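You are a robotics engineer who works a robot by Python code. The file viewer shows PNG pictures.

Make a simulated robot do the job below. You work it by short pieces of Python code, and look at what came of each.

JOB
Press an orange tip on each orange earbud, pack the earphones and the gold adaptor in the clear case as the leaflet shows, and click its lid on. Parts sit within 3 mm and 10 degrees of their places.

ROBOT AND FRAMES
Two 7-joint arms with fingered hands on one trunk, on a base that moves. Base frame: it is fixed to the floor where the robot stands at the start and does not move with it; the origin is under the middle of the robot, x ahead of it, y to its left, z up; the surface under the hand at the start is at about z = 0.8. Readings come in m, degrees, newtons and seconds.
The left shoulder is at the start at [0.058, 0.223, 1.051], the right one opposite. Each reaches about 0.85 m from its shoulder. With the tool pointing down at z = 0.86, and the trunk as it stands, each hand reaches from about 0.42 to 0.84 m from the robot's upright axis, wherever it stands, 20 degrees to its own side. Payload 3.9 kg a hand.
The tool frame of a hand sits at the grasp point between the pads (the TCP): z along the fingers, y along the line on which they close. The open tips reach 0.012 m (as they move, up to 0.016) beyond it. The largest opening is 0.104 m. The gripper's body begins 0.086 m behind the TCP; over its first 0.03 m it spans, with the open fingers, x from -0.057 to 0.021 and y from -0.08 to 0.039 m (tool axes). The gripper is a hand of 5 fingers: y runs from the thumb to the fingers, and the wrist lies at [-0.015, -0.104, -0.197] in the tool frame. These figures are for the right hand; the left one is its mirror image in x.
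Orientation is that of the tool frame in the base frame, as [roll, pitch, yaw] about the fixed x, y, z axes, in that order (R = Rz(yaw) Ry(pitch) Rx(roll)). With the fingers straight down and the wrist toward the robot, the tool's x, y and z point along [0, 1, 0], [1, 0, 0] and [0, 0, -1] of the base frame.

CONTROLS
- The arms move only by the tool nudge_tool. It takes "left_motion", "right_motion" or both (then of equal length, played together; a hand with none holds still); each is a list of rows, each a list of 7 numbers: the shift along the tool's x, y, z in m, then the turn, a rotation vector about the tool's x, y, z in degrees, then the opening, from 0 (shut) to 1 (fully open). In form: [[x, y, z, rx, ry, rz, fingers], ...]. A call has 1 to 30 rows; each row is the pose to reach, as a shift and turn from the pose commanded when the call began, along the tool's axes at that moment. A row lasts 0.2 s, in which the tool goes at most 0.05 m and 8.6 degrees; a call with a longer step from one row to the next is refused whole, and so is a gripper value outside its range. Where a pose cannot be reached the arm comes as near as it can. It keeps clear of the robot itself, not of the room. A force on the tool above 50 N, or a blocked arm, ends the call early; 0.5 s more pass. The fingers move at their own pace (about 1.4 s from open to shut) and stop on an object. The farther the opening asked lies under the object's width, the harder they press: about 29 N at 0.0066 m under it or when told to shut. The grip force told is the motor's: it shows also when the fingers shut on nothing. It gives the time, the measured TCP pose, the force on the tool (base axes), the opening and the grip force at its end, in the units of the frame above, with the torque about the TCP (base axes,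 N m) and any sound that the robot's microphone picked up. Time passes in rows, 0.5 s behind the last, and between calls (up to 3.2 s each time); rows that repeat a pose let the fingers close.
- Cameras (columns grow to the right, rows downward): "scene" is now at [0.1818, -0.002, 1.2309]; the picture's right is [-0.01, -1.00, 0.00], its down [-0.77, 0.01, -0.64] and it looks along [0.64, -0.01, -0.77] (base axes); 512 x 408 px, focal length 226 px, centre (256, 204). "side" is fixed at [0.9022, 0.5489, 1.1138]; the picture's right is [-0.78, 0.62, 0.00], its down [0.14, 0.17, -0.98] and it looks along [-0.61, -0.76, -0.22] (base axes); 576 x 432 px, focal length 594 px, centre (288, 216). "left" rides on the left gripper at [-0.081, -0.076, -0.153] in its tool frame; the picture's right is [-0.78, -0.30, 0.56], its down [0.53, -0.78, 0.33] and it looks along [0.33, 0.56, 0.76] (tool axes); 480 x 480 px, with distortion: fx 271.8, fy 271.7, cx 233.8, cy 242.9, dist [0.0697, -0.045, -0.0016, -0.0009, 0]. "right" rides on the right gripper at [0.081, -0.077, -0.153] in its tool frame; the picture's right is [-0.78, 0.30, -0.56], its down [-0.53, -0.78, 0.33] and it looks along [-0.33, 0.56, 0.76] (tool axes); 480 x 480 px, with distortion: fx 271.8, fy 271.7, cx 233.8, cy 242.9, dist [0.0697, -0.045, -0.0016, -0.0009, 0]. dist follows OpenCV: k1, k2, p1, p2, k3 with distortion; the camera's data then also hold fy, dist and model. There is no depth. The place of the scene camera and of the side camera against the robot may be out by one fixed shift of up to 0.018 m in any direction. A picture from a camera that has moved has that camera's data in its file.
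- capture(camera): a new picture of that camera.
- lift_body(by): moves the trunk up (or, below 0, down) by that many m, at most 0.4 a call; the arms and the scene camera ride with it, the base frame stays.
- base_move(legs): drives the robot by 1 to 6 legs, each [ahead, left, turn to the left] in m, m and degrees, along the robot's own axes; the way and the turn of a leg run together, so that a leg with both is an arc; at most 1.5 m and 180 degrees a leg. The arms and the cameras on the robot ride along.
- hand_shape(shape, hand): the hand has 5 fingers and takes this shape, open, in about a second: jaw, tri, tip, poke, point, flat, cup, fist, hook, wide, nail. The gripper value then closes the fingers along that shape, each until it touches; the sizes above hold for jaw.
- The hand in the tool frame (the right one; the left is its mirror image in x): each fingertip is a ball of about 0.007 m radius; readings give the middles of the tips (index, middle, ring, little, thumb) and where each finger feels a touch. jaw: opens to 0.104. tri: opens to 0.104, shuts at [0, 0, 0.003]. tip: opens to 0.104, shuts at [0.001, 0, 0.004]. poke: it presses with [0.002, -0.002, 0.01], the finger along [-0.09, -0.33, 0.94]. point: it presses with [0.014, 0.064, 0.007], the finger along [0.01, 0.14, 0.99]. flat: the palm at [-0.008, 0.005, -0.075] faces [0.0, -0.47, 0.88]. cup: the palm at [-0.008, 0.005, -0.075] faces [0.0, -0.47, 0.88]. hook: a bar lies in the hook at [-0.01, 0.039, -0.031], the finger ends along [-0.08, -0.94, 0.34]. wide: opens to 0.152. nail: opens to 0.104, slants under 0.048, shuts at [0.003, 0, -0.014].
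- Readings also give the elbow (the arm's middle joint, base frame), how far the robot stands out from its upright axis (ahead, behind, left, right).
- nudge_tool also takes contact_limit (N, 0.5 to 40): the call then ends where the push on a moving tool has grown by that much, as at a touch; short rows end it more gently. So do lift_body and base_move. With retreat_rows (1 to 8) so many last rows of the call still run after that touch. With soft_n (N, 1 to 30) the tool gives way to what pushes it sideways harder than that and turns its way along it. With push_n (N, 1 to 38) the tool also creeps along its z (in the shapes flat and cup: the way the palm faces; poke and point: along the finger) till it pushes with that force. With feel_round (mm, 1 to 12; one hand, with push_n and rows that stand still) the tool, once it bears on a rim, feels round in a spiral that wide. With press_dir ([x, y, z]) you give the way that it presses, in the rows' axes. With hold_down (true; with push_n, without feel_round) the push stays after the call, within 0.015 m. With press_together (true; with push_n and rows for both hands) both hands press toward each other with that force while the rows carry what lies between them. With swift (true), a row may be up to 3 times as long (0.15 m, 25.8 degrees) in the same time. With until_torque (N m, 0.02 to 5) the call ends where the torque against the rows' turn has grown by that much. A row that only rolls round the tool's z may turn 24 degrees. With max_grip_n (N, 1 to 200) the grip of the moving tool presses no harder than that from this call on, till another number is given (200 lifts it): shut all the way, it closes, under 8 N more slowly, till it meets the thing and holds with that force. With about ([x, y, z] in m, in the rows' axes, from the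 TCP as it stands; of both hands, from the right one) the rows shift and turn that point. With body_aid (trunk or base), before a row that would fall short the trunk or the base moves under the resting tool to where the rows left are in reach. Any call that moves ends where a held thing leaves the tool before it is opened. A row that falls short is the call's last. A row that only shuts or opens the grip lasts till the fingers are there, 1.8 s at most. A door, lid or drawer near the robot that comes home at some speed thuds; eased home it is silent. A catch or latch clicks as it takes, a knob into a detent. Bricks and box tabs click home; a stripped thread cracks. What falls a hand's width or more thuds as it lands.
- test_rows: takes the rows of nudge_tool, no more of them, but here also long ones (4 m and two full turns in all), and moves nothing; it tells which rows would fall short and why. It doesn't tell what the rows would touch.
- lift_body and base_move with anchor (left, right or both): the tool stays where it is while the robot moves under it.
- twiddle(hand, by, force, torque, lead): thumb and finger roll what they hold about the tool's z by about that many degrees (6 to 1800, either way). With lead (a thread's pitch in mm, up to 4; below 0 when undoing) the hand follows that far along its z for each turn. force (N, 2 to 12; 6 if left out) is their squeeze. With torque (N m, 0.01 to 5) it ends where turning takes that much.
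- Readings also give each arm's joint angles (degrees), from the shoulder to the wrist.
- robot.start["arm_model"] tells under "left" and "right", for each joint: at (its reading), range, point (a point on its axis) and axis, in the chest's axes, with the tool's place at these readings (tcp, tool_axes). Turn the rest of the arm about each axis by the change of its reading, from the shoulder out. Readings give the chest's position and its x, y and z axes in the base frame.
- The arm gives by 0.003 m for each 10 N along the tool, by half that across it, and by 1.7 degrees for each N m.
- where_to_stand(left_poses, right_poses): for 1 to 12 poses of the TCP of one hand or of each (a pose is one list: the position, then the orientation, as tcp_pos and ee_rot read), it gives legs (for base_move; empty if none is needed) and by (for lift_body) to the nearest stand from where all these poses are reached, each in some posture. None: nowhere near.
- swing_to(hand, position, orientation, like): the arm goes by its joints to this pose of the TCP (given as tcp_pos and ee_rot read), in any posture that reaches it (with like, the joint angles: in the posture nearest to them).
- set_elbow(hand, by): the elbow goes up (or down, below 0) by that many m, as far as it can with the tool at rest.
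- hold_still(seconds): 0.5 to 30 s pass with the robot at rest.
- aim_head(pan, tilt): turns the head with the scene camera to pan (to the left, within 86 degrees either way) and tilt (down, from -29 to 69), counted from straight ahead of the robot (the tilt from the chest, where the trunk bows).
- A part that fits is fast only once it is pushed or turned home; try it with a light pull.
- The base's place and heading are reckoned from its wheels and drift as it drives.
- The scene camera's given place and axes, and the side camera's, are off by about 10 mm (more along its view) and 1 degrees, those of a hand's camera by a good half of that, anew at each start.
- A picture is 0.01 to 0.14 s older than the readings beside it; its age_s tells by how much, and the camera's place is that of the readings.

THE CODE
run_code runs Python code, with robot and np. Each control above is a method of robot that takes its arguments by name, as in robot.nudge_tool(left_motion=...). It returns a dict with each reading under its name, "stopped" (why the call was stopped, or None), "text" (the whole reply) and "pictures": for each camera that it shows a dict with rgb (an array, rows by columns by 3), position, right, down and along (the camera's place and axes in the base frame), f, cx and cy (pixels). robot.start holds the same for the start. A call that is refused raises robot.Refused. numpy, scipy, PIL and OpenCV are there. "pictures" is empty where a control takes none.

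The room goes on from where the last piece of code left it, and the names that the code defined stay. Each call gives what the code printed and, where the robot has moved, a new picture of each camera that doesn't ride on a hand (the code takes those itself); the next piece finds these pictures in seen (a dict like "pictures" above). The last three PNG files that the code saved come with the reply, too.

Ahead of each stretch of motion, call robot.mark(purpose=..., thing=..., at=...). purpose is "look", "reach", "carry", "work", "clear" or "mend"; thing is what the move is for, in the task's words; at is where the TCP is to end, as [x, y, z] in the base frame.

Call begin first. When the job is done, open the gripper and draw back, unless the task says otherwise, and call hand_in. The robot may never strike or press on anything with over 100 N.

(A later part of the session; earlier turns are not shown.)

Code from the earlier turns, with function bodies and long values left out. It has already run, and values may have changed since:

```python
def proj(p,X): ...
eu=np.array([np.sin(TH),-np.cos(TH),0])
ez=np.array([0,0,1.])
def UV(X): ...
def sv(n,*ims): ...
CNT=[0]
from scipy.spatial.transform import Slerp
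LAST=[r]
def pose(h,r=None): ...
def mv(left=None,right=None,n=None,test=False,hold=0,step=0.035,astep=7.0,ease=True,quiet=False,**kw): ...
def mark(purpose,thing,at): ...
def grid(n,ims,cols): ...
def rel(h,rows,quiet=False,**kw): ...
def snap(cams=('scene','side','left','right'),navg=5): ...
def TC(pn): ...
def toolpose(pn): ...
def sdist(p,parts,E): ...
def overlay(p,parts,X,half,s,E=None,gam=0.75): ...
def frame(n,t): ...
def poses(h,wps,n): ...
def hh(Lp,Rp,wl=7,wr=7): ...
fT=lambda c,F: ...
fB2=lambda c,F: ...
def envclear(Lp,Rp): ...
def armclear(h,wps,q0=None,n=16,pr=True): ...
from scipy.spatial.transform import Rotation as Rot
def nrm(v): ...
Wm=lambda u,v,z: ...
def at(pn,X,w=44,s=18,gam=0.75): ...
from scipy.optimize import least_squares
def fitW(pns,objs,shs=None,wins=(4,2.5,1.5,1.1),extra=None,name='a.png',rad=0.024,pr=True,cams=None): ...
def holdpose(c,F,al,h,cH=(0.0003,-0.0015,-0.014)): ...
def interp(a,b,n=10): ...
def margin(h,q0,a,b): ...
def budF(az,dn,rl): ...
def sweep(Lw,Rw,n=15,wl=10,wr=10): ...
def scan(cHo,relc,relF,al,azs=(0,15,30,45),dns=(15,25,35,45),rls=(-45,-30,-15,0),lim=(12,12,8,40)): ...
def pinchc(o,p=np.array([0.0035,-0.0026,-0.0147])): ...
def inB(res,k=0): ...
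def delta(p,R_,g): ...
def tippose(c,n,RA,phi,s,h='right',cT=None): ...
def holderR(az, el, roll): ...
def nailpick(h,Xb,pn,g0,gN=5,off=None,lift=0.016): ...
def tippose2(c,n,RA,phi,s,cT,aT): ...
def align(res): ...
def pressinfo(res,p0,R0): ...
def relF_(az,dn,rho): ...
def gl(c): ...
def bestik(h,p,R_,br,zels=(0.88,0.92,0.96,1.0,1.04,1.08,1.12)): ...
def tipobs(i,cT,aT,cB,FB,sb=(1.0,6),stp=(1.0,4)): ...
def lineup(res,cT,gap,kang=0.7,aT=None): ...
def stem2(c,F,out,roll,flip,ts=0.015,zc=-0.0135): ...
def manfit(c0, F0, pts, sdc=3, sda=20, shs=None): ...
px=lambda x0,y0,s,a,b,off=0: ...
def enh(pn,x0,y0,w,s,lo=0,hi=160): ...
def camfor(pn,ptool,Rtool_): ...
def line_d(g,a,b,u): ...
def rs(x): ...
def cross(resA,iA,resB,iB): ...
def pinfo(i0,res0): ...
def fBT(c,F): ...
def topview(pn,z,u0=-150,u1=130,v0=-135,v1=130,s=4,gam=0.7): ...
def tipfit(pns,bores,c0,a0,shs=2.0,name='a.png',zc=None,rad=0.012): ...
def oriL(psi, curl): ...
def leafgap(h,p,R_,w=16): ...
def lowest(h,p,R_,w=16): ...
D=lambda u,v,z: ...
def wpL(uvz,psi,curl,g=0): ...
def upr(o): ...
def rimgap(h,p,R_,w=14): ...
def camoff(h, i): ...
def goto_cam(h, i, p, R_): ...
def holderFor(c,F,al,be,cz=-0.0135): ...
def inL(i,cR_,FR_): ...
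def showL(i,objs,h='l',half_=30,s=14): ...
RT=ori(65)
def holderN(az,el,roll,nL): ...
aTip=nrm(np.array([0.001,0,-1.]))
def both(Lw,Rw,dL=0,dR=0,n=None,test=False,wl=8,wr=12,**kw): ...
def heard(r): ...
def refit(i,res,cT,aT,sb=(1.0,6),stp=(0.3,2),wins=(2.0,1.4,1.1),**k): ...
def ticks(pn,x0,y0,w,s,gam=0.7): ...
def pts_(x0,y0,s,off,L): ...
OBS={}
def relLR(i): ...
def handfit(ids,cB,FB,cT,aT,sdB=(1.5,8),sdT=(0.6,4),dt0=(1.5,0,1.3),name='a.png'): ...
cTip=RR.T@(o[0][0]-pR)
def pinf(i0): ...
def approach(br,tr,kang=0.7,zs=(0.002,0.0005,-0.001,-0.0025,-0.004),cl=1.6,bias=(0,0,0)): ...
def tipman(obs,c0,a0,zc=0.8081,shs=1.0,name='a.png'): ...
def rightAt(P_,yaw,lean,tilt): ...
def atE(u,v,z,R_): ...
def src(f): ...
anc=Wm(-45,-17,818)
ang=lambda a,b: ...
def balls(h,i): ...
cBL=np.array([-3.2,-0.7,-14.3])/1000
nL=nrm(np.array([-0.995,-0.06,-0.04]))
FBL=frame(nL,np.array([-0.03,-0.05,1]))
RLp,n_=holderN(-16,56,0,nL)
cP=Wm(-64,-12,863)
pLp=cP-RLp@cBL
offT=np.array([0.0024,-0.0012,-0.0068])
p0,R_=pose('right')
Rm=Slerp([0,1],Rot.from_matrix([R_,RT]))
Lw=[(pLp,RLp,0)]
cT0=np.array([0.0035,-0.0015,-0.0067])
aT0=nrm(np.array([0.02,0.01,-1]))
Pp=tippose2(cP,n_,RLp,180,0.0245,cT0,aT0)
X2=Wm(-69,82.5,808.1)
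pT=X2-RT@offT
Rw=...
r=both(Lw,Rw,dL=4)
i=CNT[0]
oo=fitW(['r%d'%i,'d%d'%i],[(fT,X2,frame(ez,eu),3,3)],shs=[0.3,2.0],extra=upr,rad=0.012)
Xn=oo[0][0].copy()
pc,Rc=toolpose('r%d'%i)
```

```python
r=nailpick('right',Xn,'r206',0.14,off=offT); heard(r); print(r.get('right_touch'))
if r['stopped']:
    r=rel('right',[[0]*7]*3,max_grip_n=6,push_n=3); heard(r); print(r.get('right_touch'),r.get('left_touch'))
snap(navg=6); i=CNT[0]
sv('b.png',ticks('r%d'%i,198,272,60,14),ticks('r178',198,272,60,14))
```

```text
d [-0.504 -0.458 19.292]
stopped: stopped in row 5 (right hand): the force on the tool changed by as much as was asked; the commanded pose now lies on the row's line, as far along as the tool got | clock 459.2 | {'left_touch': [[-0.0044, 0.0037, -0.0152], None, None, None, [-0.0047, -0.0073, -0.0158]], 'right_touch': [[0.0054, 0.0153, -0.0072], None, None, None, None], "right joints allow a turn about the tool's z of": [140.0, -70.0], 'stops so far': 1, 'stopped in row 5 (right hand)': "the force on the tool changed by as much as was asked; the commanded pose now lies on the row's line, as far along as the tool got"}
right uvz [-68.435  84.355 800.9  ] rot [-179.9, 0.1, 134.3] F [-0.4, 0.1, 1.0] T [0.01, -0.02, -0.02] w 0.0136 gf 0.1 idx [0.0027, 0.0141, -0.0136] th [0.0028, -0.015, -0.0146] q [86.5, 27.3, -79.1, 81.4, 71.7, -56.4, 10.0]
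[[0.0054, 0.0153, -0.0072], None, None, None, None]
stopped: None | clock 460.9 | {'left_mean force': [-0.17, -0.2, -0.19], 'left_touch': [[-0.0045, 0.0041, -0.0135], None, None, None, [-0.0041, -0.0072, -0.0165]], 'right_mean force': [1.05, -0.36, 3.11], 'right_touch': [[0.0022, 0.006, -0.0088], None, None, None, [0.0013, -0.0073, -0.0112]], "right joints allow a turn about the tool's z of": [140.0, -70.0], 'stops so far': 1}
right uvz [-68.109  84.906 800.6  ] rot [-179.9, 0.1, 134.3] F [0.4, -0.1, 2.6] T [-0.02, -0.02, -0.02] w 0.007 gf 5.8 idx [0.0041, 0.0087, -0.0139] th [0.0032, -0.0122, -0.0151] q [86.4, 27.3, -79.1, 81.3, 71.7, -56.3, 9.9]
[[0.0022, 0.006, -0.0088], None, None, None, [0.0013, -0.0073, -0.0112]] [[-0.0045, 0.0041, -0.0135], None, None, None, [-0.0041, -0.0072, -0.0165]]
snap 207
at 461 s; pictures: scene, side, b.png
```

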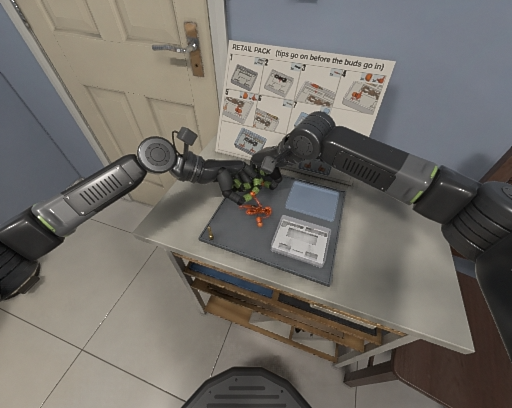

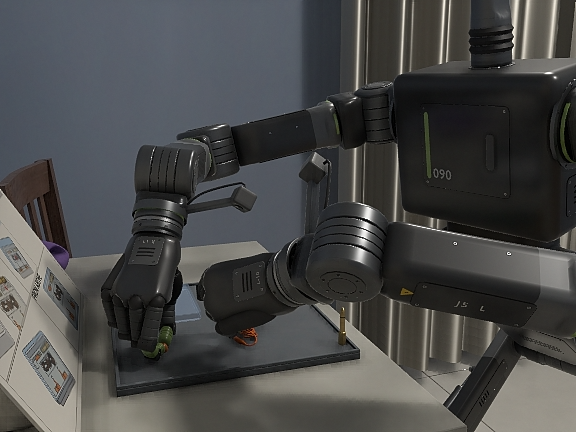

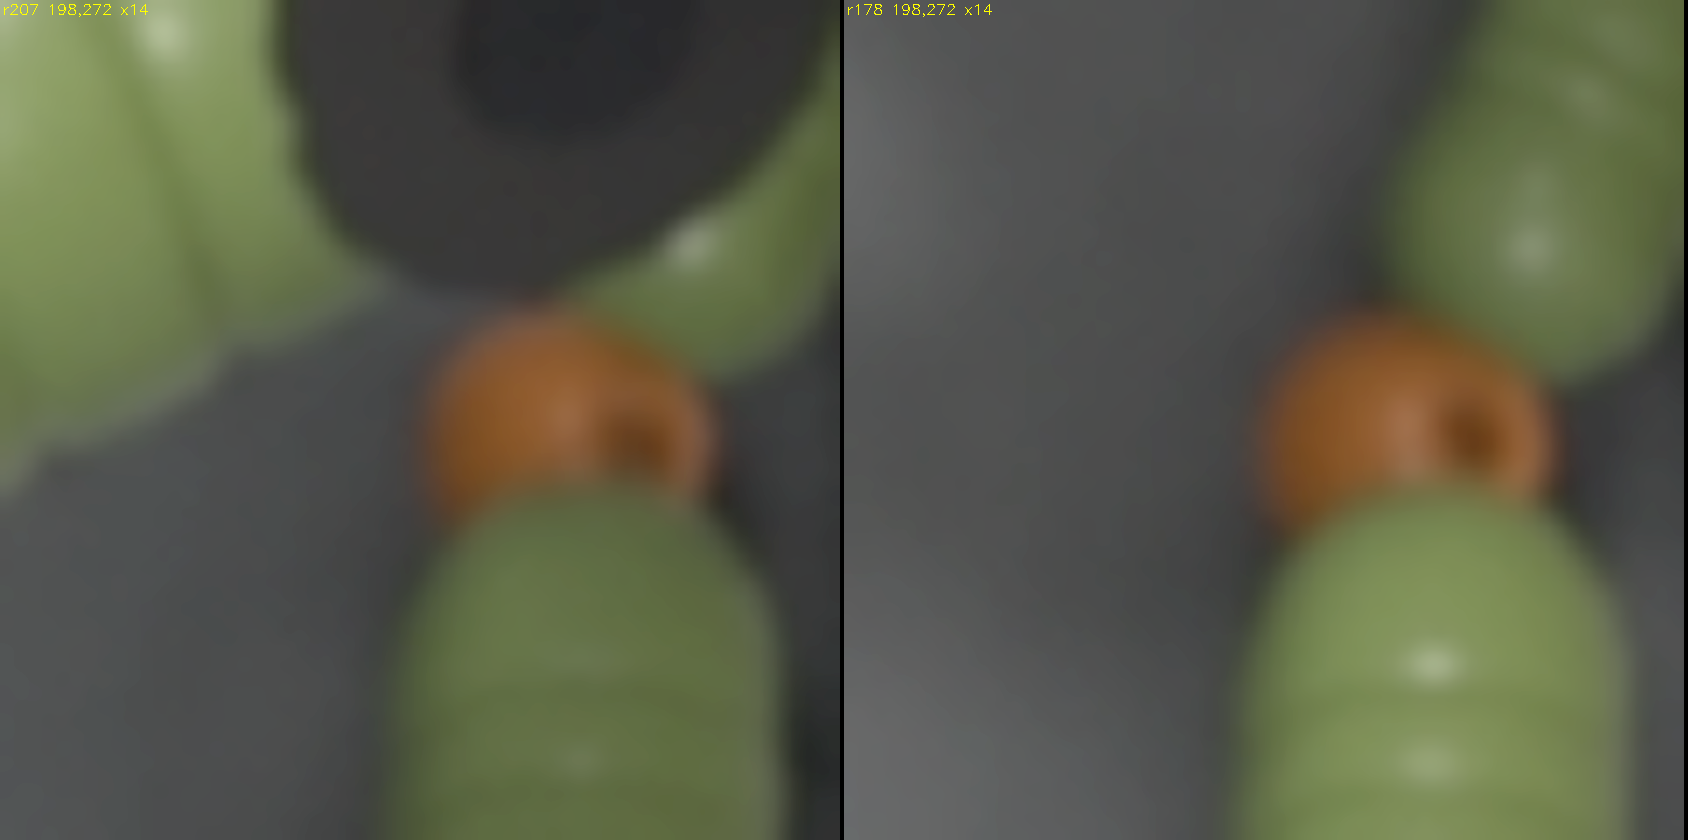

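```python
mark('work','left earbud',pose('left')[0])
r=rel('left',[[0]*7],max_grip_n=14); print(r['left_touch'],r['right_touch'])
snap(navg=8); i=CNT[0]
print('cTip',cTip*1000,aTip)
pL,RL=toolpose('l%d'%i); cW=pL+RL@cBL; FW=RL@FBL
grid('a.png',[at('l%d'%i,cW+0.005*FW[:,0],50,16),at('r%d'%i,cW+0.005*FW[:,0],80,10),at('s%d'%i,cW+0.005*FW[:,0],32,25),ticks('l184',209,251,50,16)],2)
```

```text
stopped: None | clock 461.5 | {'left_mean force': [-0.03, -0.15, 0.18], 'left_touch': [[-0.0041, 0.0045, -0.0143], None, None, None, [-0.0028, -0.0064, -0.0162]], 'right_mean force': [0.29, -0.29, 2.65], 'right_touch': [[0.0031, 0.0055, -0.0091], None, None, None, [0.0022, -0.0066, -0.0112]], "left joints allow a turn about the tool's z of": [90.0, -140.0], 'stops so far': 1}
left uvz [-56.809 -15.159 852.9  ] rot [-175.5, 53.8, 59.1] F [0.6, 0.7, 0.0] T [-0.05, -0.03, 0.0] w 0.0064 gf 14.0 idx [-0.0037, 0.0085, -0.0136] th [-0.0031, -0.0122, -0.0153] q [70.5, 32.3, -62.3, 87.9, 104.3, -51.6, 22.4]
[[-0.0041, 0.0045, -0.0143], None, None, None, [-0.0028, -0.0064, -0.0162]] [[0.0031, 0.0055, -0.0091], None, None, None, [0.0022, -0.0066, -0.0112]]
snap 208
cTip [ 2.954 -1.863 -6.71 ] [ 0.001  0.    -1.   ]
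at 462 s; pictures: scene, side, a.png
```

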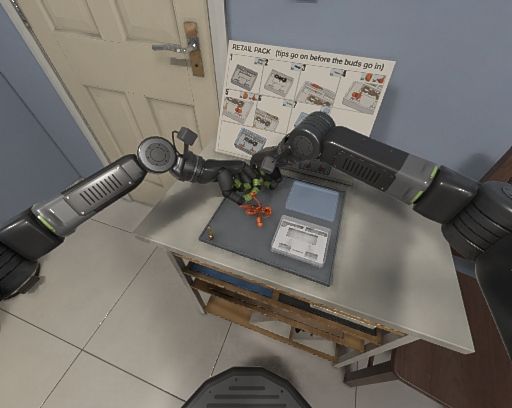

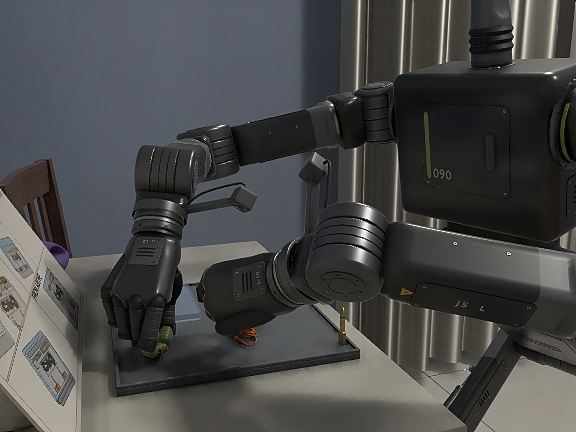

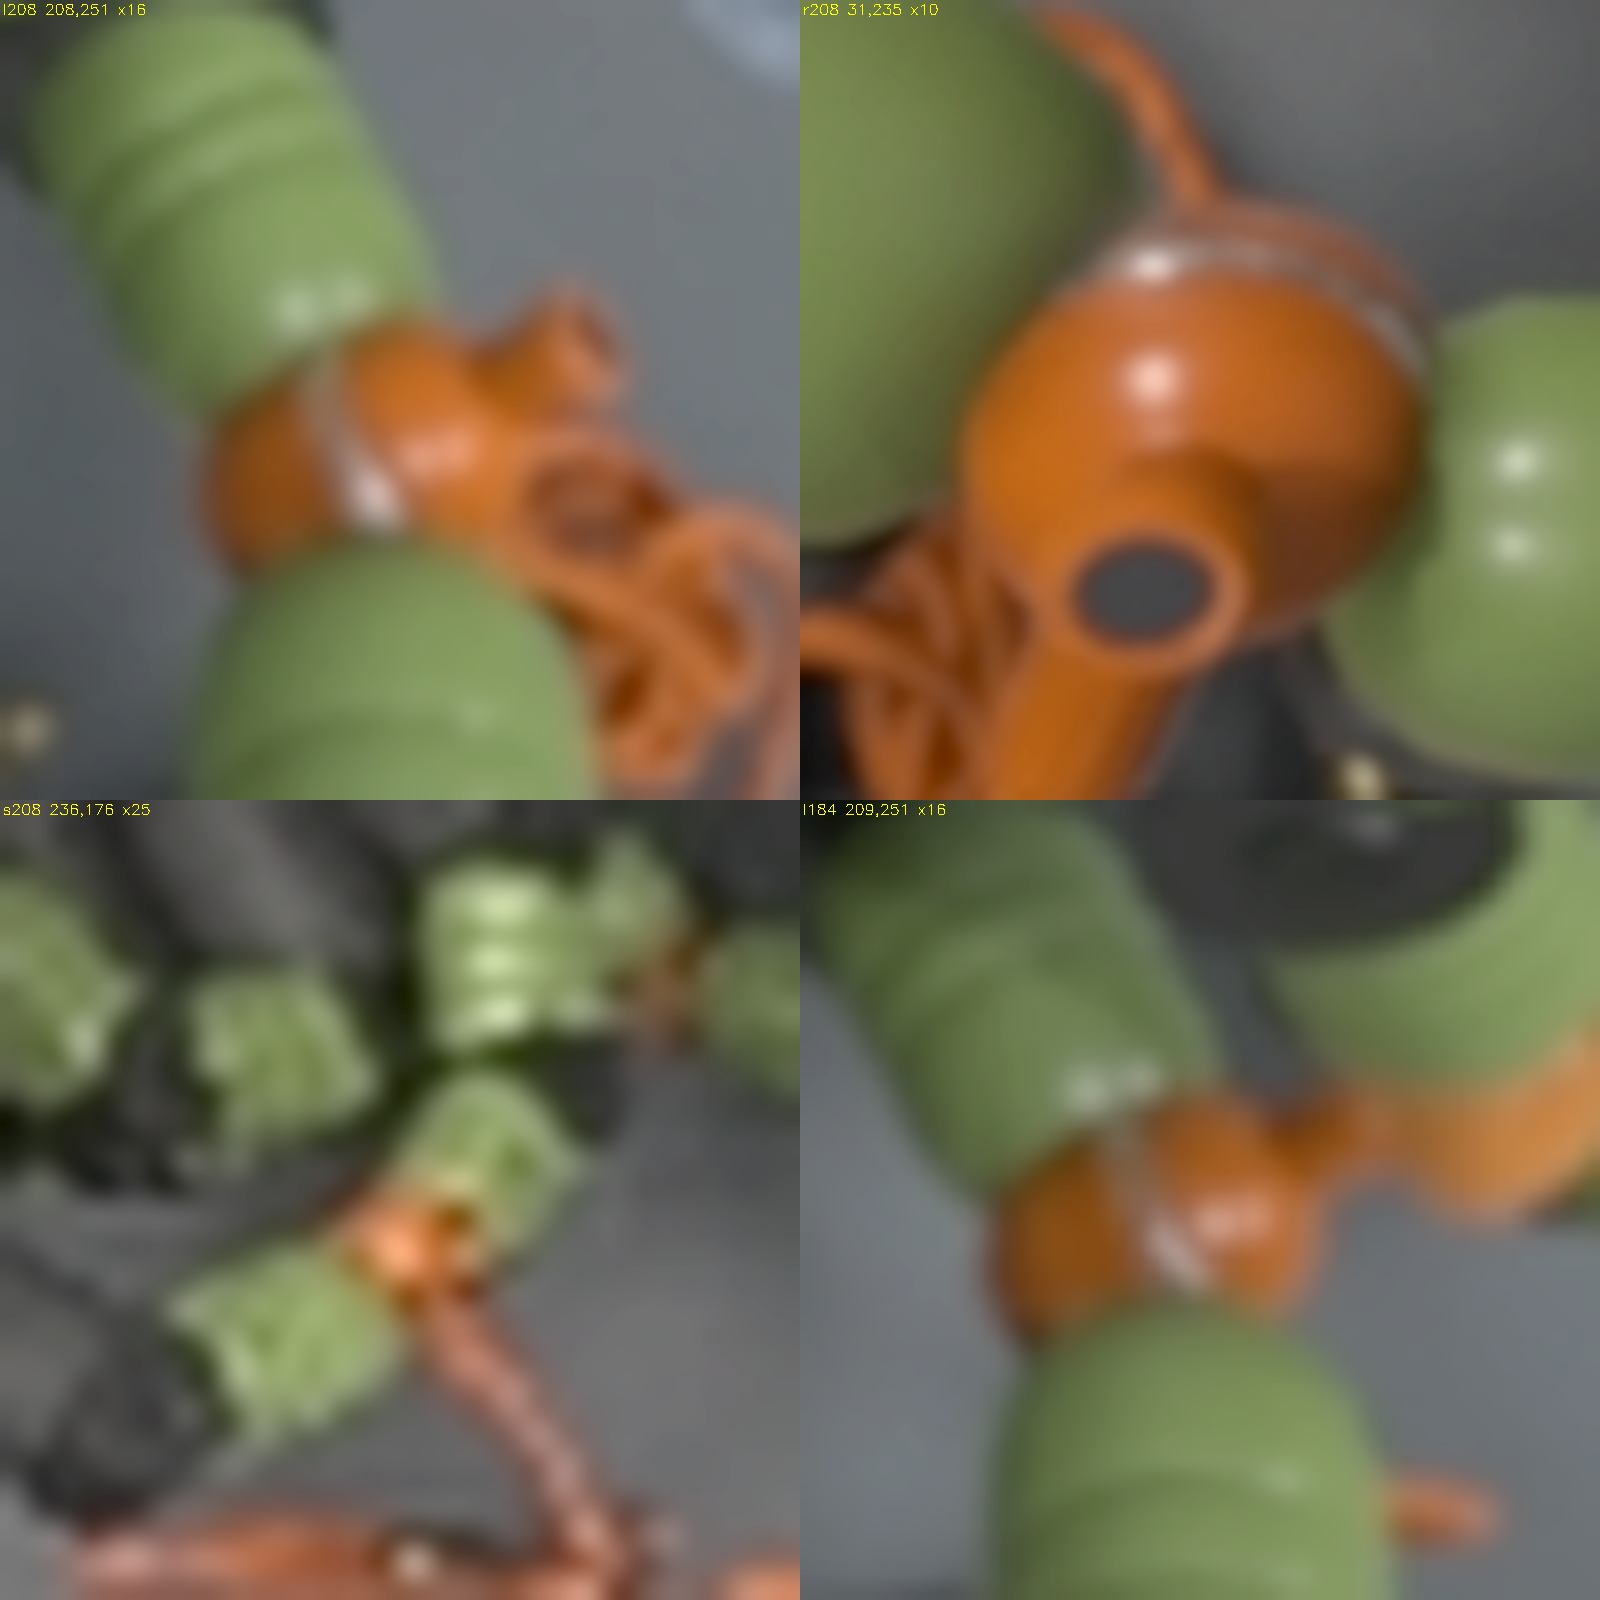

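```python
i=208
lb=pts_(208,251,16,0,[(197,490),(205,440),(215,545),(245,580),(390,322),(440,325),(520,320),(590,402),(530,420)])
rb=pts_(31,235,10,800,[(962,460),(985,385),(1050,310),(1110,255),(1180,210),(1250,200),(1330,218),(1400,280),(1432,350),(1435,430),(1415,510),(1370,575),(1310,620),(970,520),(1000,590)])
rs_=pts_(31,235,10,800,[(1005,700),(985,780),(1180,700),(1145,780)])
lo=px(208,251,16,583,338); ro=px(31,235,10,1143,592,800)
t0,Rrel=relLR(i)
def un(x):
    c=cBL+x[:3]/1000; F=Rot.from_rotvec(np.radians(x[3:6])).as_matrix()@FBL; t=t0+x[6:9]/1000
    return (c,F),(Rrel.T@(c-t),Rrel.T@F)
def rs(x):
    bl,br=un(x); gl,gr=TC('l208'),TC('r208')
    return np.concatenate([x[:3]/0.8,x[3:6]/10,x[6:9]/1.5,(sdist(gl,fB2(*bl),lb))/0.6,(sdist(gr,fB2(*br),np.r_[rb,rs_]))/1.2,(proj(gl,bl[0]+0.0142*bl[1][:,0])[0]-lo)/0.4,(proj(gr,br[0]+0.0142*br[1][:,0])[0]-ro)/0.5])
z=least_squares(rs,np.zeros(9),loss='soft_l1'); bl,br=un(z.x); print(z.cost,z.x.round(1),(bl[0]*1000).round(1),bl[1].T.round(3))
sv('a.png',overlay(TC('l208'),list(fB2(*bl)),bl[0]+0.005*bl[1][:,0],25,14,lb),overlay(TC('r208'),list(fB2(*br)),br[0]+0.005*br[1][:,0],44,8,np.r_[rb,rs_]))
```

```text
16.550182926700717 [ 1.1 -0.   1.8 -5.8  3.5 -0.9 -4.5 -0.6 -1.3] [ -2.1  -0.7 -12.5] [[-0.999 -0.045  0.026]
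 [ 0.023  0.051  0.998]
 [-0.046  0.998 -0.05 ]]
at 462 s; pictures: a.png
```

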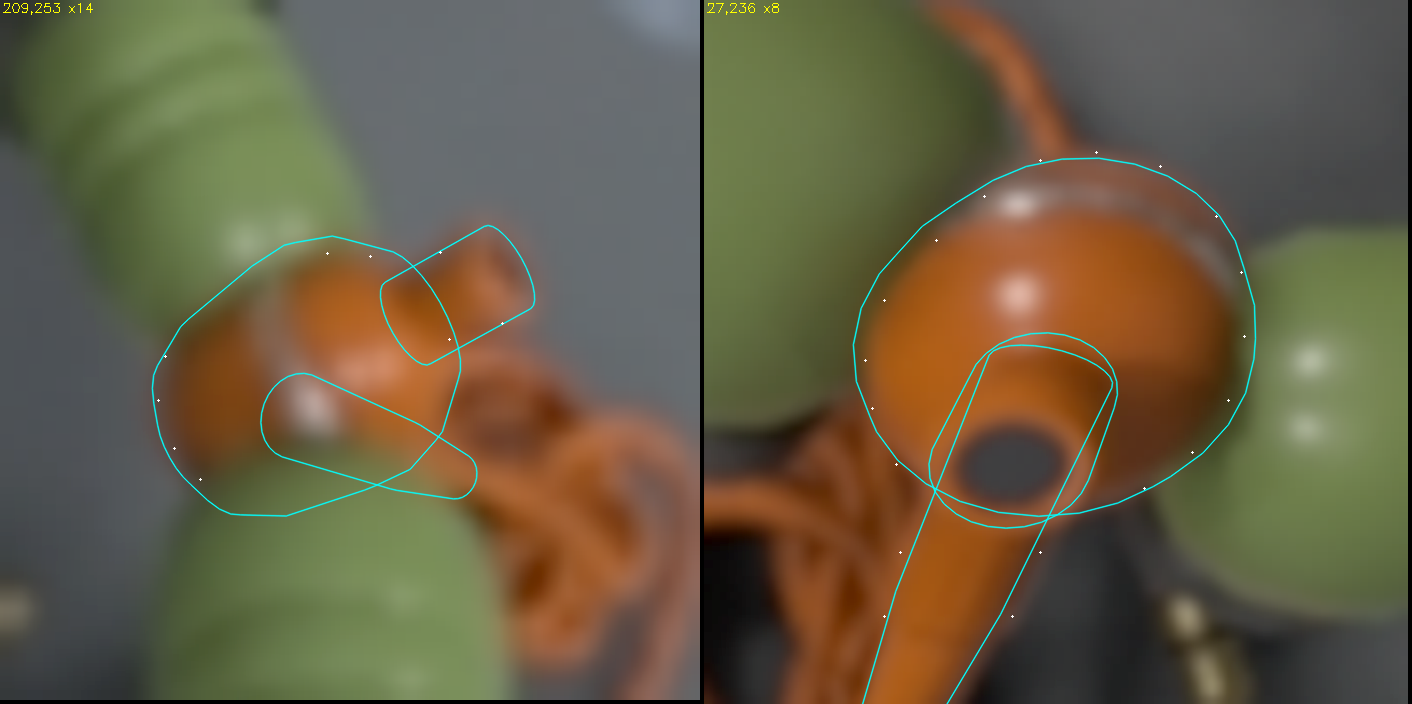

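```python
cBL=np.array([-3.0,-0.8,-14.2])/1000; FBL=frame(np.array([-0.998,-0.05,0.005]),np.array([0.0,0.04,1]))
pL,RL=toolpose('l208'); cW=pL+RL@cBL; nW=RL@FBL[:,0]
for k in (179,180,181,182,183,184,185):
    t,R_=relLR(k); print(k,(t*1000).round(1),R_[:,2].round(3),R_[:,1].round(3),'tip base in L',((t+R_@cTip)*1000).round(1))
Pc=tippose2(cW,nW,RL,180,0.0225,cTip,aTip); print('new',(RL.T@(Pc[0]-pL)*1000).round(1),(RL.T@Pc[1])[:,2].round(3),(RL.T@Pc[1])[:,1].round(3))
Pr=goto_cam('right',208,*Pc); print(UV(Pr[0])*1000,UV(Pc[0])*1000)
p0,R_=pose('right'); Rm=Slerp([0,1],Rot.from_matrix([R_,Pr[1]]))
Rw=[(p0+D(0,0,16),R_,0),(Wm(-48,50,866),Rm(0.45).as_matrix(),0),(Pr[0]+0.016*nW+D(0,8,0),Rm(0.92).as_matrix(),0),(Pr[0],Pr[1],0)]
sweep(None,Rw,wl=6,wr=6); armclear('right',Rw); mv(right=Rw,test=True)
```

```text
179 [-21.    3.1 -11.3] [ 0.994  0.025 -0.106] [-0.106 -0.008 -0.994] tip base in L [-27.4   0.   -8.7]
180 [-14.9   4.2 -14.1] [ 0.994  0.023 -0.105] [-0.105 -0.008 -0.994] tip base in L [-21.3   1.1 -11.5]
181 [ -9.1   4.9 -15.3] [ 0.995  0.024 -0.102] [-0.101 -0.007 -0.995] tip base in L [-15.5   1.8 -12.8]
182 [-14.3   3.3 -13.9] [ 0.994  0.025 -0.103] [-0.103 -0.007 -0.995] tip base in L [-20.7   0.2 -11.3]
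183 [-11.3   3.  -15.7] [ 0.989  0.1   -0.108] [-0.108 -0.009 -0.994] tip base in L [-17.4  -0.6 -13.2]
184 [-13.1   4.7 -14.4] [ 0.99   0.097 -0.105] [-0.105 -0.006 -0.994] tip base in L [-19.2   1.1 -11.9]
185 [-10.1   5.2 -15.2] [ 0.989  0.1   -0.109] [-0.109 -0.011 -0.994] tip base in L [-16.2   1.7 -12.6]
new [-18.9   1.4 -16. ] [ 0.999  0.049 -0.005] [-0.005 -0.    -1.   ]
[-57.25  -12.839 877.979] [-56.682 -13.123 878.727]
hands [25, 27, 26, 24, 17, 10, 6, 4, 4, 10, 18, 26, 31, 25, 16] Lindex-Rinail
env [8, 18, 24, 24, 24, 24, 24, 24, 24, 24, 24, 24, 24, 24, 24]
right forearm-table min 83 (row 15) end 83 | margin min 27 end 27 | elbow z end 0.940 [ 69.  48. -67. 116.  51. -26.  22.]
8 every row is in reach
right fingertips at the last pose, as now bent (base frame): [[0.517, -0.019, 0.893], [0.505, -0.056, 0.922], [0.516, -0.069, 0.926], [0.523, -0.08, 0.929], [0.507, -0.034, 0.881]]
at 462 s; pictures: scene, side
```

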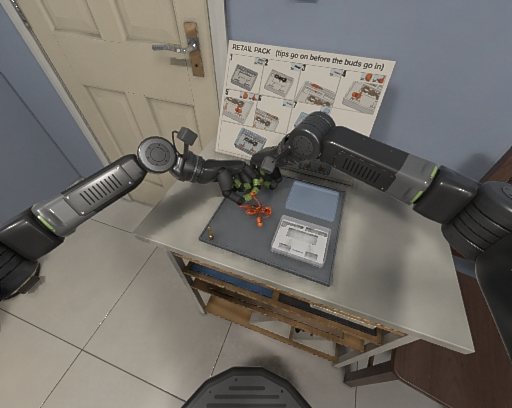

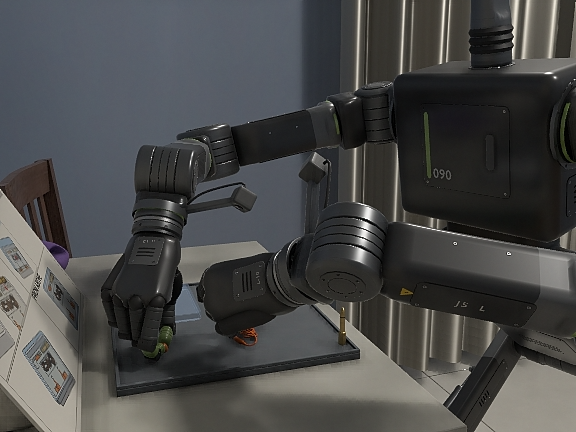

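```python
Pc=tippose2(cW+RL@np.array([0,0.001,0.0005]),nW,RL,180,0.0215,cTip,aTip); Pr=goto_cam('right',208,*Pc); Rm=Slerp([0,1],Rot.from_matrix([R_,Pr[1]]))
Rw=[(p0+D(0,0,16),R_,0),(Wm(-52,66,858),Rm(0.3).as_matrix(),0),(Wm(-44,32,886),Rm(0.65).as_matrix(),0),(Pr[0]+0.014*nW+D(0,4,0),Rm(0.96).as_matrix(),0),(Pr[0],Pr[1],0)]
sweep(None,Rw,wl=6,wr=6)
a=[hh(pose('left'),y[:2],6,6)[0][0] for y in poses('right',Rw,30)]
if min(a)>12:
    mark('carry','orange tip',Pr[0])
    r=mv(right=Rw,n=16); heard(r); print(r['left_touch'],r['right_touch'],r['left_grip_width'])
    snap(navg=8); i=CNT[0]
    sv('b.png',ticks('l%d'%i,212,240,64,14),ticks('r%d'%i,190,280,64,14))
    sv('a.png',ticks('l182',212,240,64,14),ticks('r182',190,280,64,14))
```

```text
hands [25, 28, 29, 24, 19, 14, 10, 10, 14, 18, 22, 28, 29, 25, 16] Lindex-Rindex
env [9, np.float64(18.89172030091696), 24, 24, 24, 24, 24, 24, 24, 24, 24, 24, 24, 24, 24]
at 462 s; pictures: none, as the robot has not moved
```

```python
Rw=[(p0+D(0,0,16),R_,0),(Wm(-48,70,862),Rm(0.3).as_matrix(),0),(Wm(-42,34,890),Rm(0.65).as_matrix(),0),(Pr[0]+0.014*nW+D(0,4,0),Rm(0.96).as_matrix(),0),(Pr[0],Pr[1],0)]
a=[hh(pose('left'),y[:2],6,6)[0][0] for y in poses('right',Rw,30)]; print(min(a))
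if min(a)>12:
    mark('carry','orange tip',Pr[0])
    r=mv(right=Rw,n=16); heard(r); print(r['left_touch'],r['right_touch'],r['left_grip_width'])
    snap(navg=8); i=CNT[0]
    sv('b.png',ticks('l%d'%i,212,240,64,14),ticks('r%d'%i,190,280,64,14))
    sv('a.png',ticks('l182',212,240,64,14),ticks('r182',190,280,64,14))
```

```text
15.1
stopped: None | clock 465.1 | {'left_touch': [[-0.0036, 0.0045, -0.0141], None, None, None, [-0.0033, -0.0075, -0.0158]], 'right_touch': [[0.0021, 0.004, -0.0103], None, None, None, [0.0022, -0.0064, -0.0097]], "right joints allow a turn about the tool's z of": [100.0, -10.0], 'stops so far': 1}
right uvz [-57.285 -11.918 874.3  ] rot [143.3, -0.5, 144.3] F [0.1, 0.6, 0.4] T [0.02, -0.03, 0.01] w 0.007 gf 5.6 idx [0.0041, 0.0087, -0.0139] th [0.0032, -0.0122, -0.0151] q [67.3, 47.3, -66.3, 116.2, 51.2, -26.0, 20.3]
[[-0.0036, 0.0045, -0.0141], None, None, None, [-0.0033, -0.0075, -0.0158]] [[0.0021, 0.004, -0.0103], None, None, None, [0.0022, -0.0064, -0.0097]] 0.0054
snap 209
at 465 s; pictures: scene, side, b.png, a.png
```

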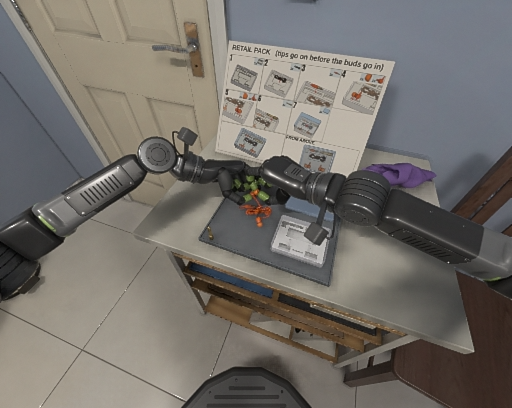

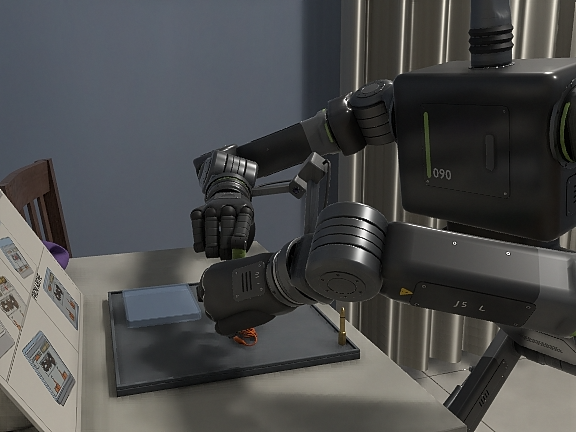

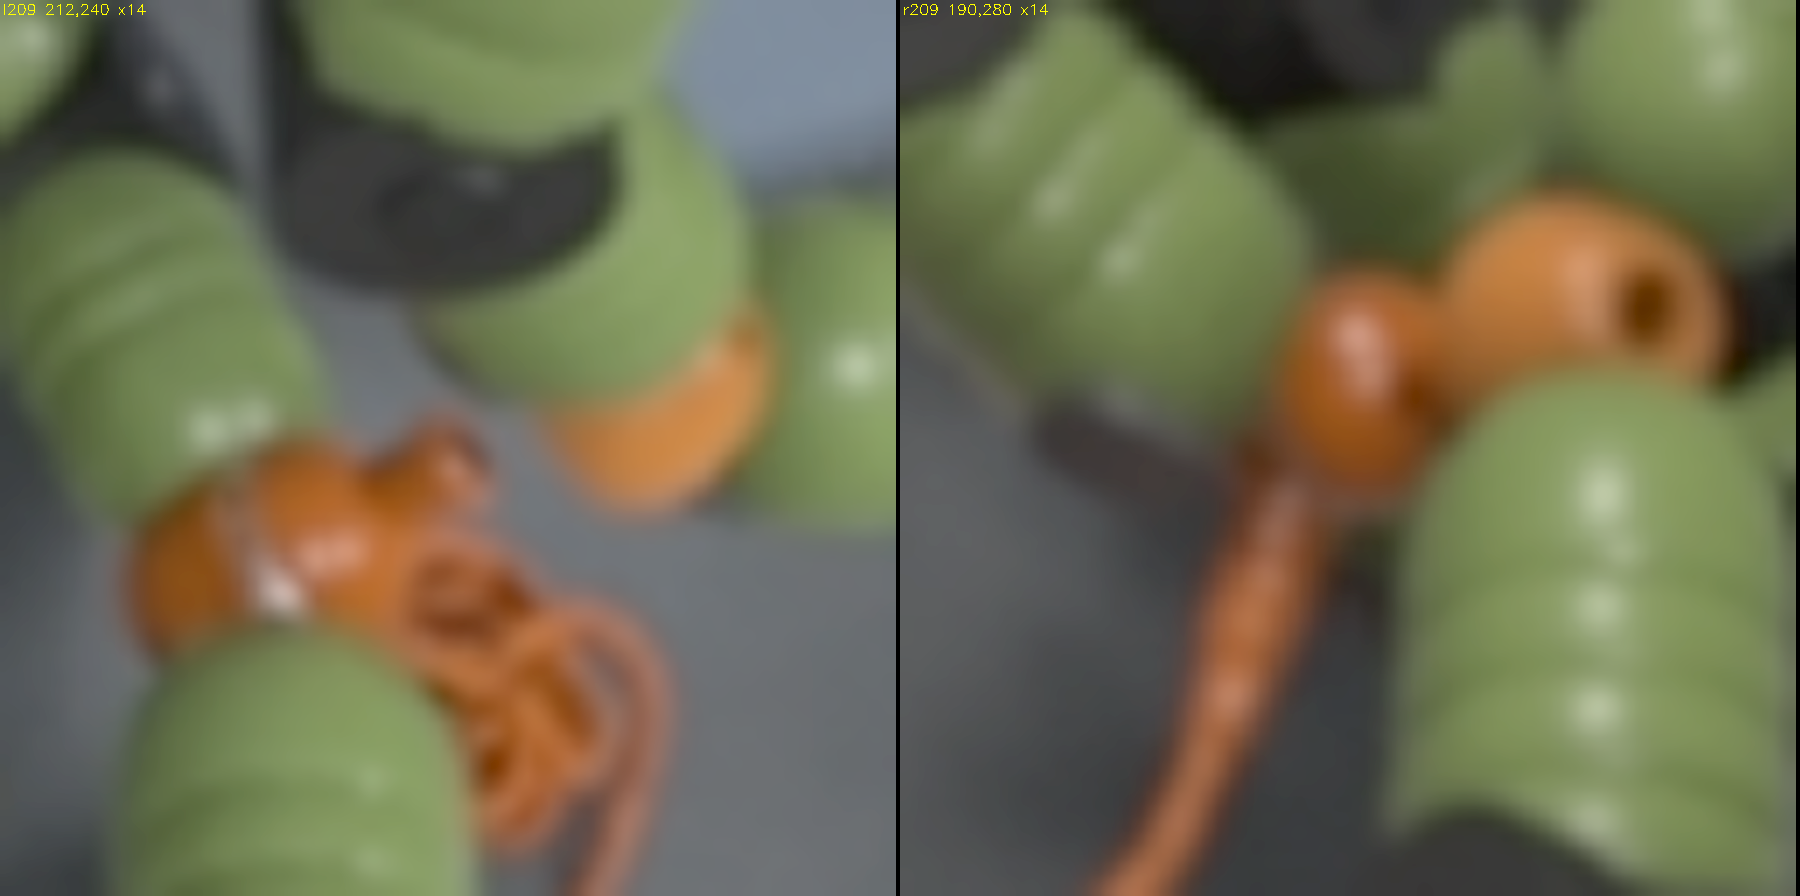

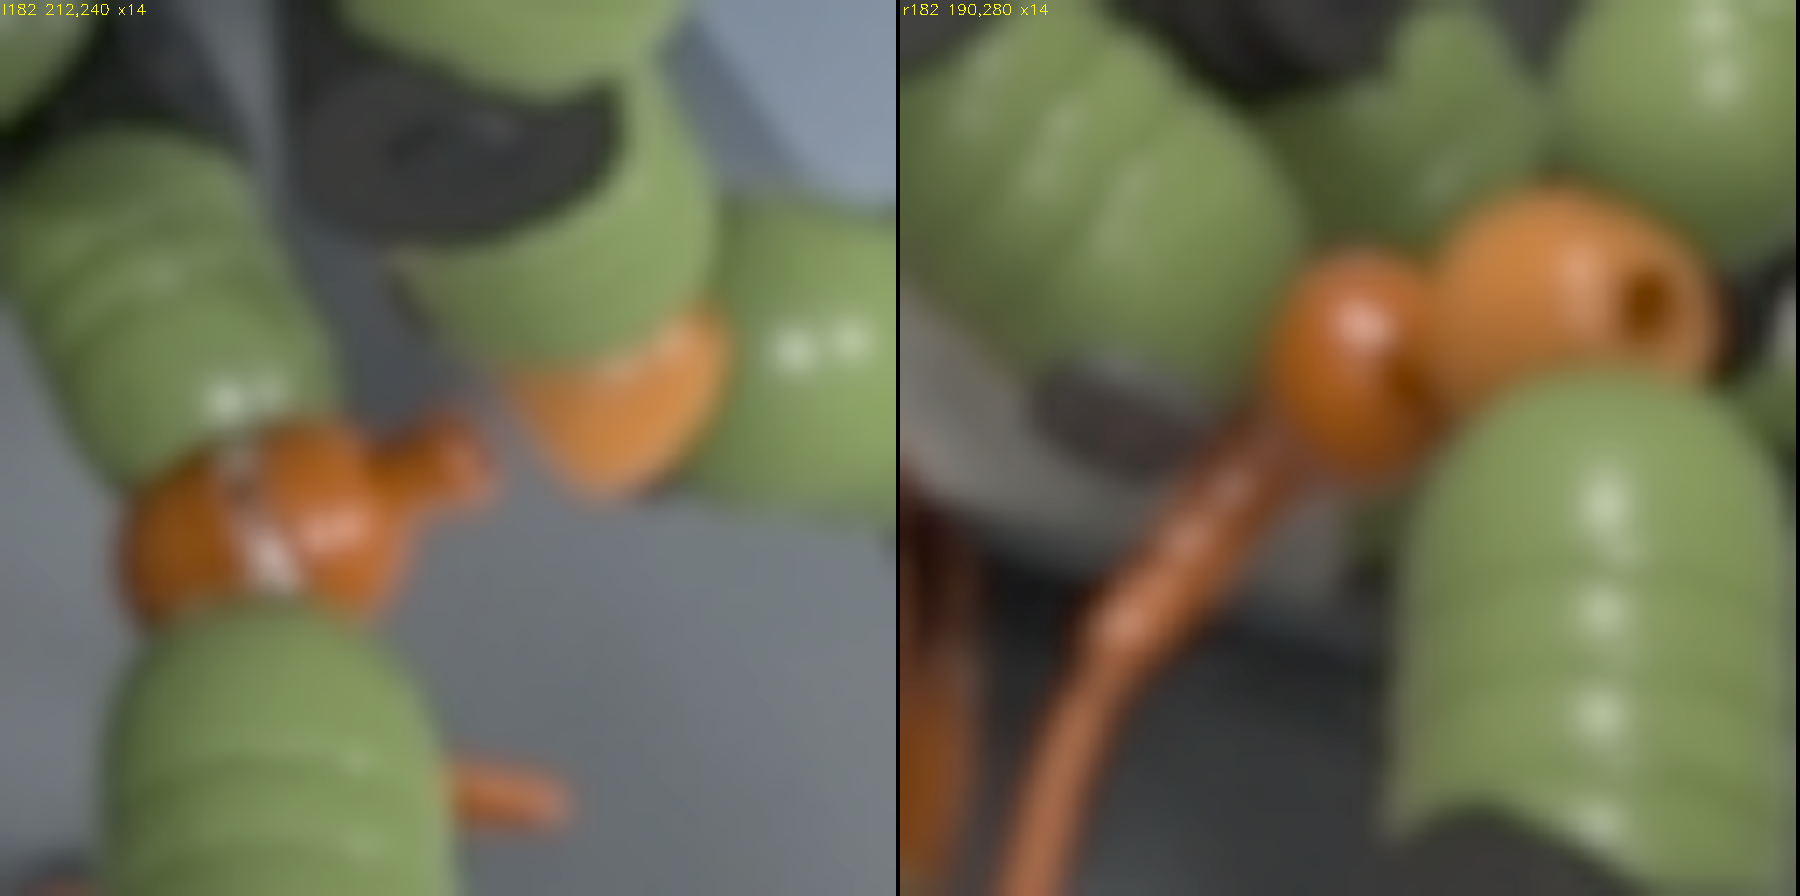

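```python
print({k:list(v) for k,v in OBS.items()})
OBS[209]=dict(lb=pts_(212,240,14,0,[(125,585),(130,545),(135,630),(160,660),(165,505),(300,438),(345,445),(410,425),(440,408),(490,470),(485,500),(450,512)]),
 lt=pts_(212,240,14,0,[(538,420),(565,460),(600,500),(640,516),(680,505),(730,455),(765,390),(772,345)]),
 rb=pts_(190,280,14,900,[(1278,390),(1290,325),(1325,283),(1370,268),(1420,280),(1330,500),(1370,515),(1235,470),(1200,590),(1335,540),(1300,640)]),
 rt=pts_(190,280,14,900,[(1440,290),(1465,240),(1510,203),(1570,190),(1630,205),(1690,250),(1725,300),(1730,350),(1432,340),(1440,400)]),
 ro=px(190,280,14,1646,307,900))
bl,br,tr=handfit([209],cBL,FBL,cTip,aTip,sdB=(1.0,5))
for k in OBS:
    if 179<k<190:
        handfit([k],np.array([-3.0,-0.3,-14.0])/1000,frame(np.array([-1,-0.05,0.05]),np.array([0.05,-0.35,1])),cTip,aTip,sdB=(1.0,8),name='c.png')
```

```text
{169: ['lb', 'lt', 'lo', 'rb', 'rt', 'ro'], 168: ['lb', 'lt', 'lo', 'rb', 'rt', 'ro'], 179: ['lb', 'lt', 'lo', 'rb', 'rt', 'ro'], 180: ['lb', 'lt', 'lo', 'rb', 'rt', 'ro'], 181: ['lb', 'lt', 'lo', 'rb', 'rt', 'ro'], 182: ['lb', 'lt', 'lo', 'rb', 'rt', 'ro']}
cost 17.4 dt [ 0.3 -0.5  1.4] [-0.3 -0.2  0. ] bias [-0.11  0.37]
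209 bud L [ -2.8  -1.3 -13.1] [-1.   -0.06 -0.01] | R: n [ 0.007  0.018 -1.   ] nozzle [ 2.1 -1.2 -1.7] tip [ 2.8 -1.8 -7.3] [ 0.005  0.002 -1.   ] depth -5.6 lat [-0.8  0.6 -0. ]
cost 13.6 dt [ 0.9 -1.5  1.3] [-0.2 -0.3 -0. ] bias [0.16 0.34]
180 bud L [ -3.1   0.2 -13.2] [-1.   -0.01  0.09] | R: n [-0.012  0.013 -1.   ] nozzle [ 2.3 -0.6 -3.1] tip [ 3.  -1.7 -7. ] [-0.003 -0.013 -1.   ] depth -3.9 lat [-0.7  1.  -0. ]
cost 14.5 dt [ 0.5 -0.8  0.9] [-0.3 -0.2 -0.1] bias [-0.02  0.5 ]
181 bud L [ -2.4   0.1 -13.2] [-0.98 -0.1   0.17] | R: n [ 0.077 -0.067 -0.995] nozzle [ 5.1 -3.  -7.9] tip [ 2.8 -1.5 -7.5] [-0.013  0.017 -1.   ] depth 0.4 lat [ 2.2 -1.4 -0.1]
cost 11.3 dt [ 0.7 -0.1  0.8] [-0.2 -0.  -0.2] bias [0.19 0.45]
182 bud L [ -2.5  -0.1 -13. ] [-0.99 -0.1   0.07] | R: n [ 0.072  0.034 -0.997] nozzle [ 4.6 -0.9 -3. ] tip [ 3.2 -1.6 -6.9] [-0.039  0.02  -0.999] depth -3.9 lat [ 1.2  0.8 -0. ]
at 465 s; pictures: a.png, c.png
```

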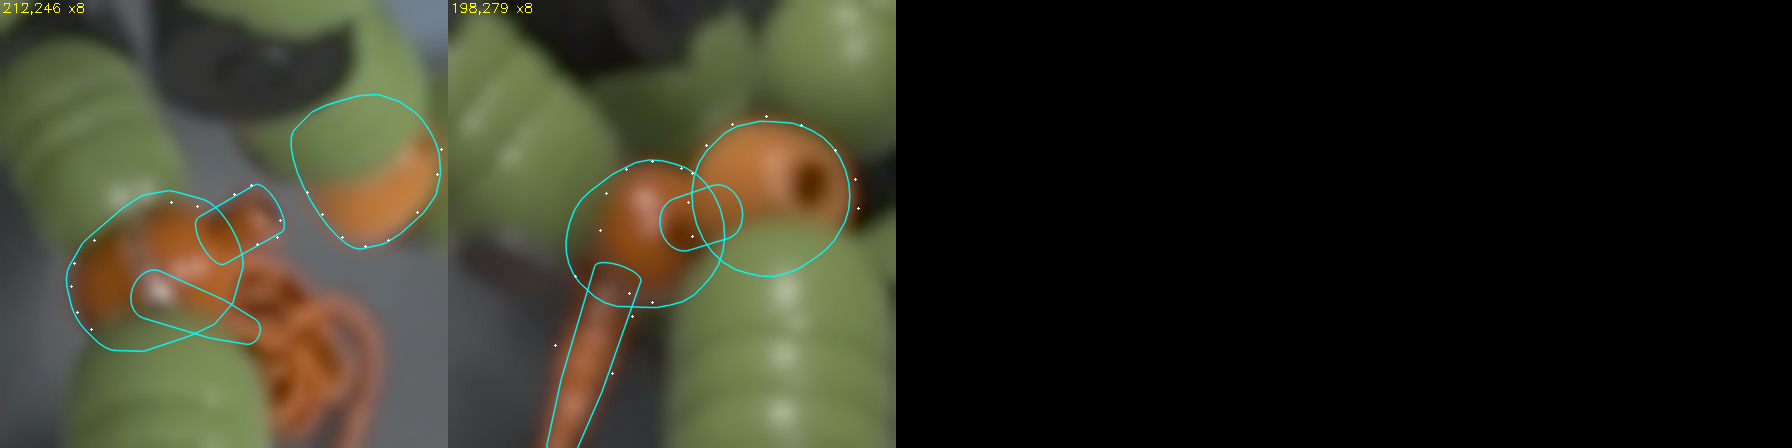

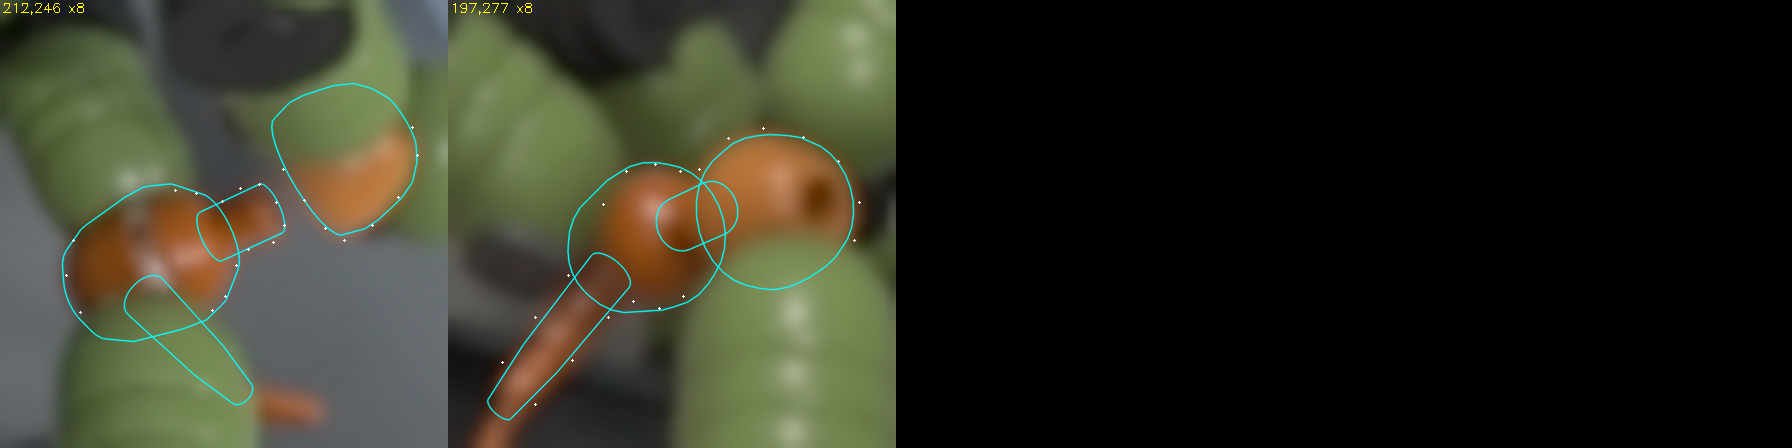

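```python
mark('work','orange tip',pose('right')[0]-0.012*nW)
r=rel('right',[[-0.00075,0.0003,0.002,0,0,0,0],[-0.00075,0.0003,0.0036,0,0,0,0]],contact_limit=1.6); heard(r); print(r['left_touch'],r['right_touch'])
snap(navg=10); i=CNT[0]
t,R_=relLR(209); t2,R2=relLR(i); print('moved',(R_.T@(t2-t)*1000).round(2))
sv('b.png',ticks('l%d'%i,216,254,50,18),ticks('r%d'%i,204,286,50,18))
sv('a.png',ticks('l184',216,254,50,18),ticks('r184',204,286,50,18))
```

```text
stopped: None | clock 466.0 | {'left_touch': [[-0.0039, 0.0043, -0.014], None, None, None, [-0.0037, -0.0066, -0.0156]], 'right_touch': [[0.0017, 0.004, -0.0105], None, None, None, [0.0024, -0.0074, -0.0103]], "right joints allow a turn about the tool's z of": [100.0, -10.0], 'stops so far': 1}
right uvz [-59.348 -10.987 871.8  ] rot [143.4, -0.5, 144.2] F [0.4, 0.2, 0.6] T [0.01, 0.01, 0.0] w 0.007 gf 5.6 idx [0.0041, 0.0087, -0.0139] th [0.0032, -0.0122, -0.0151] q [67.2, 46.9, -66.4, 115.7, 51.1, -25.9, 20.1]
[[-0.0039, 0.0043, -0.014], None, None, None, [-0.0037, -0.0066, -0.0156]] [[0.0017, 0.004, -0.0105], None, None, None, [0.0024, -0.0074, -0.0103]]
snap 210
moved [-0.85 -1.23  3.76]
at 466 s; pictures: scene, side, b.png, a.png
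```

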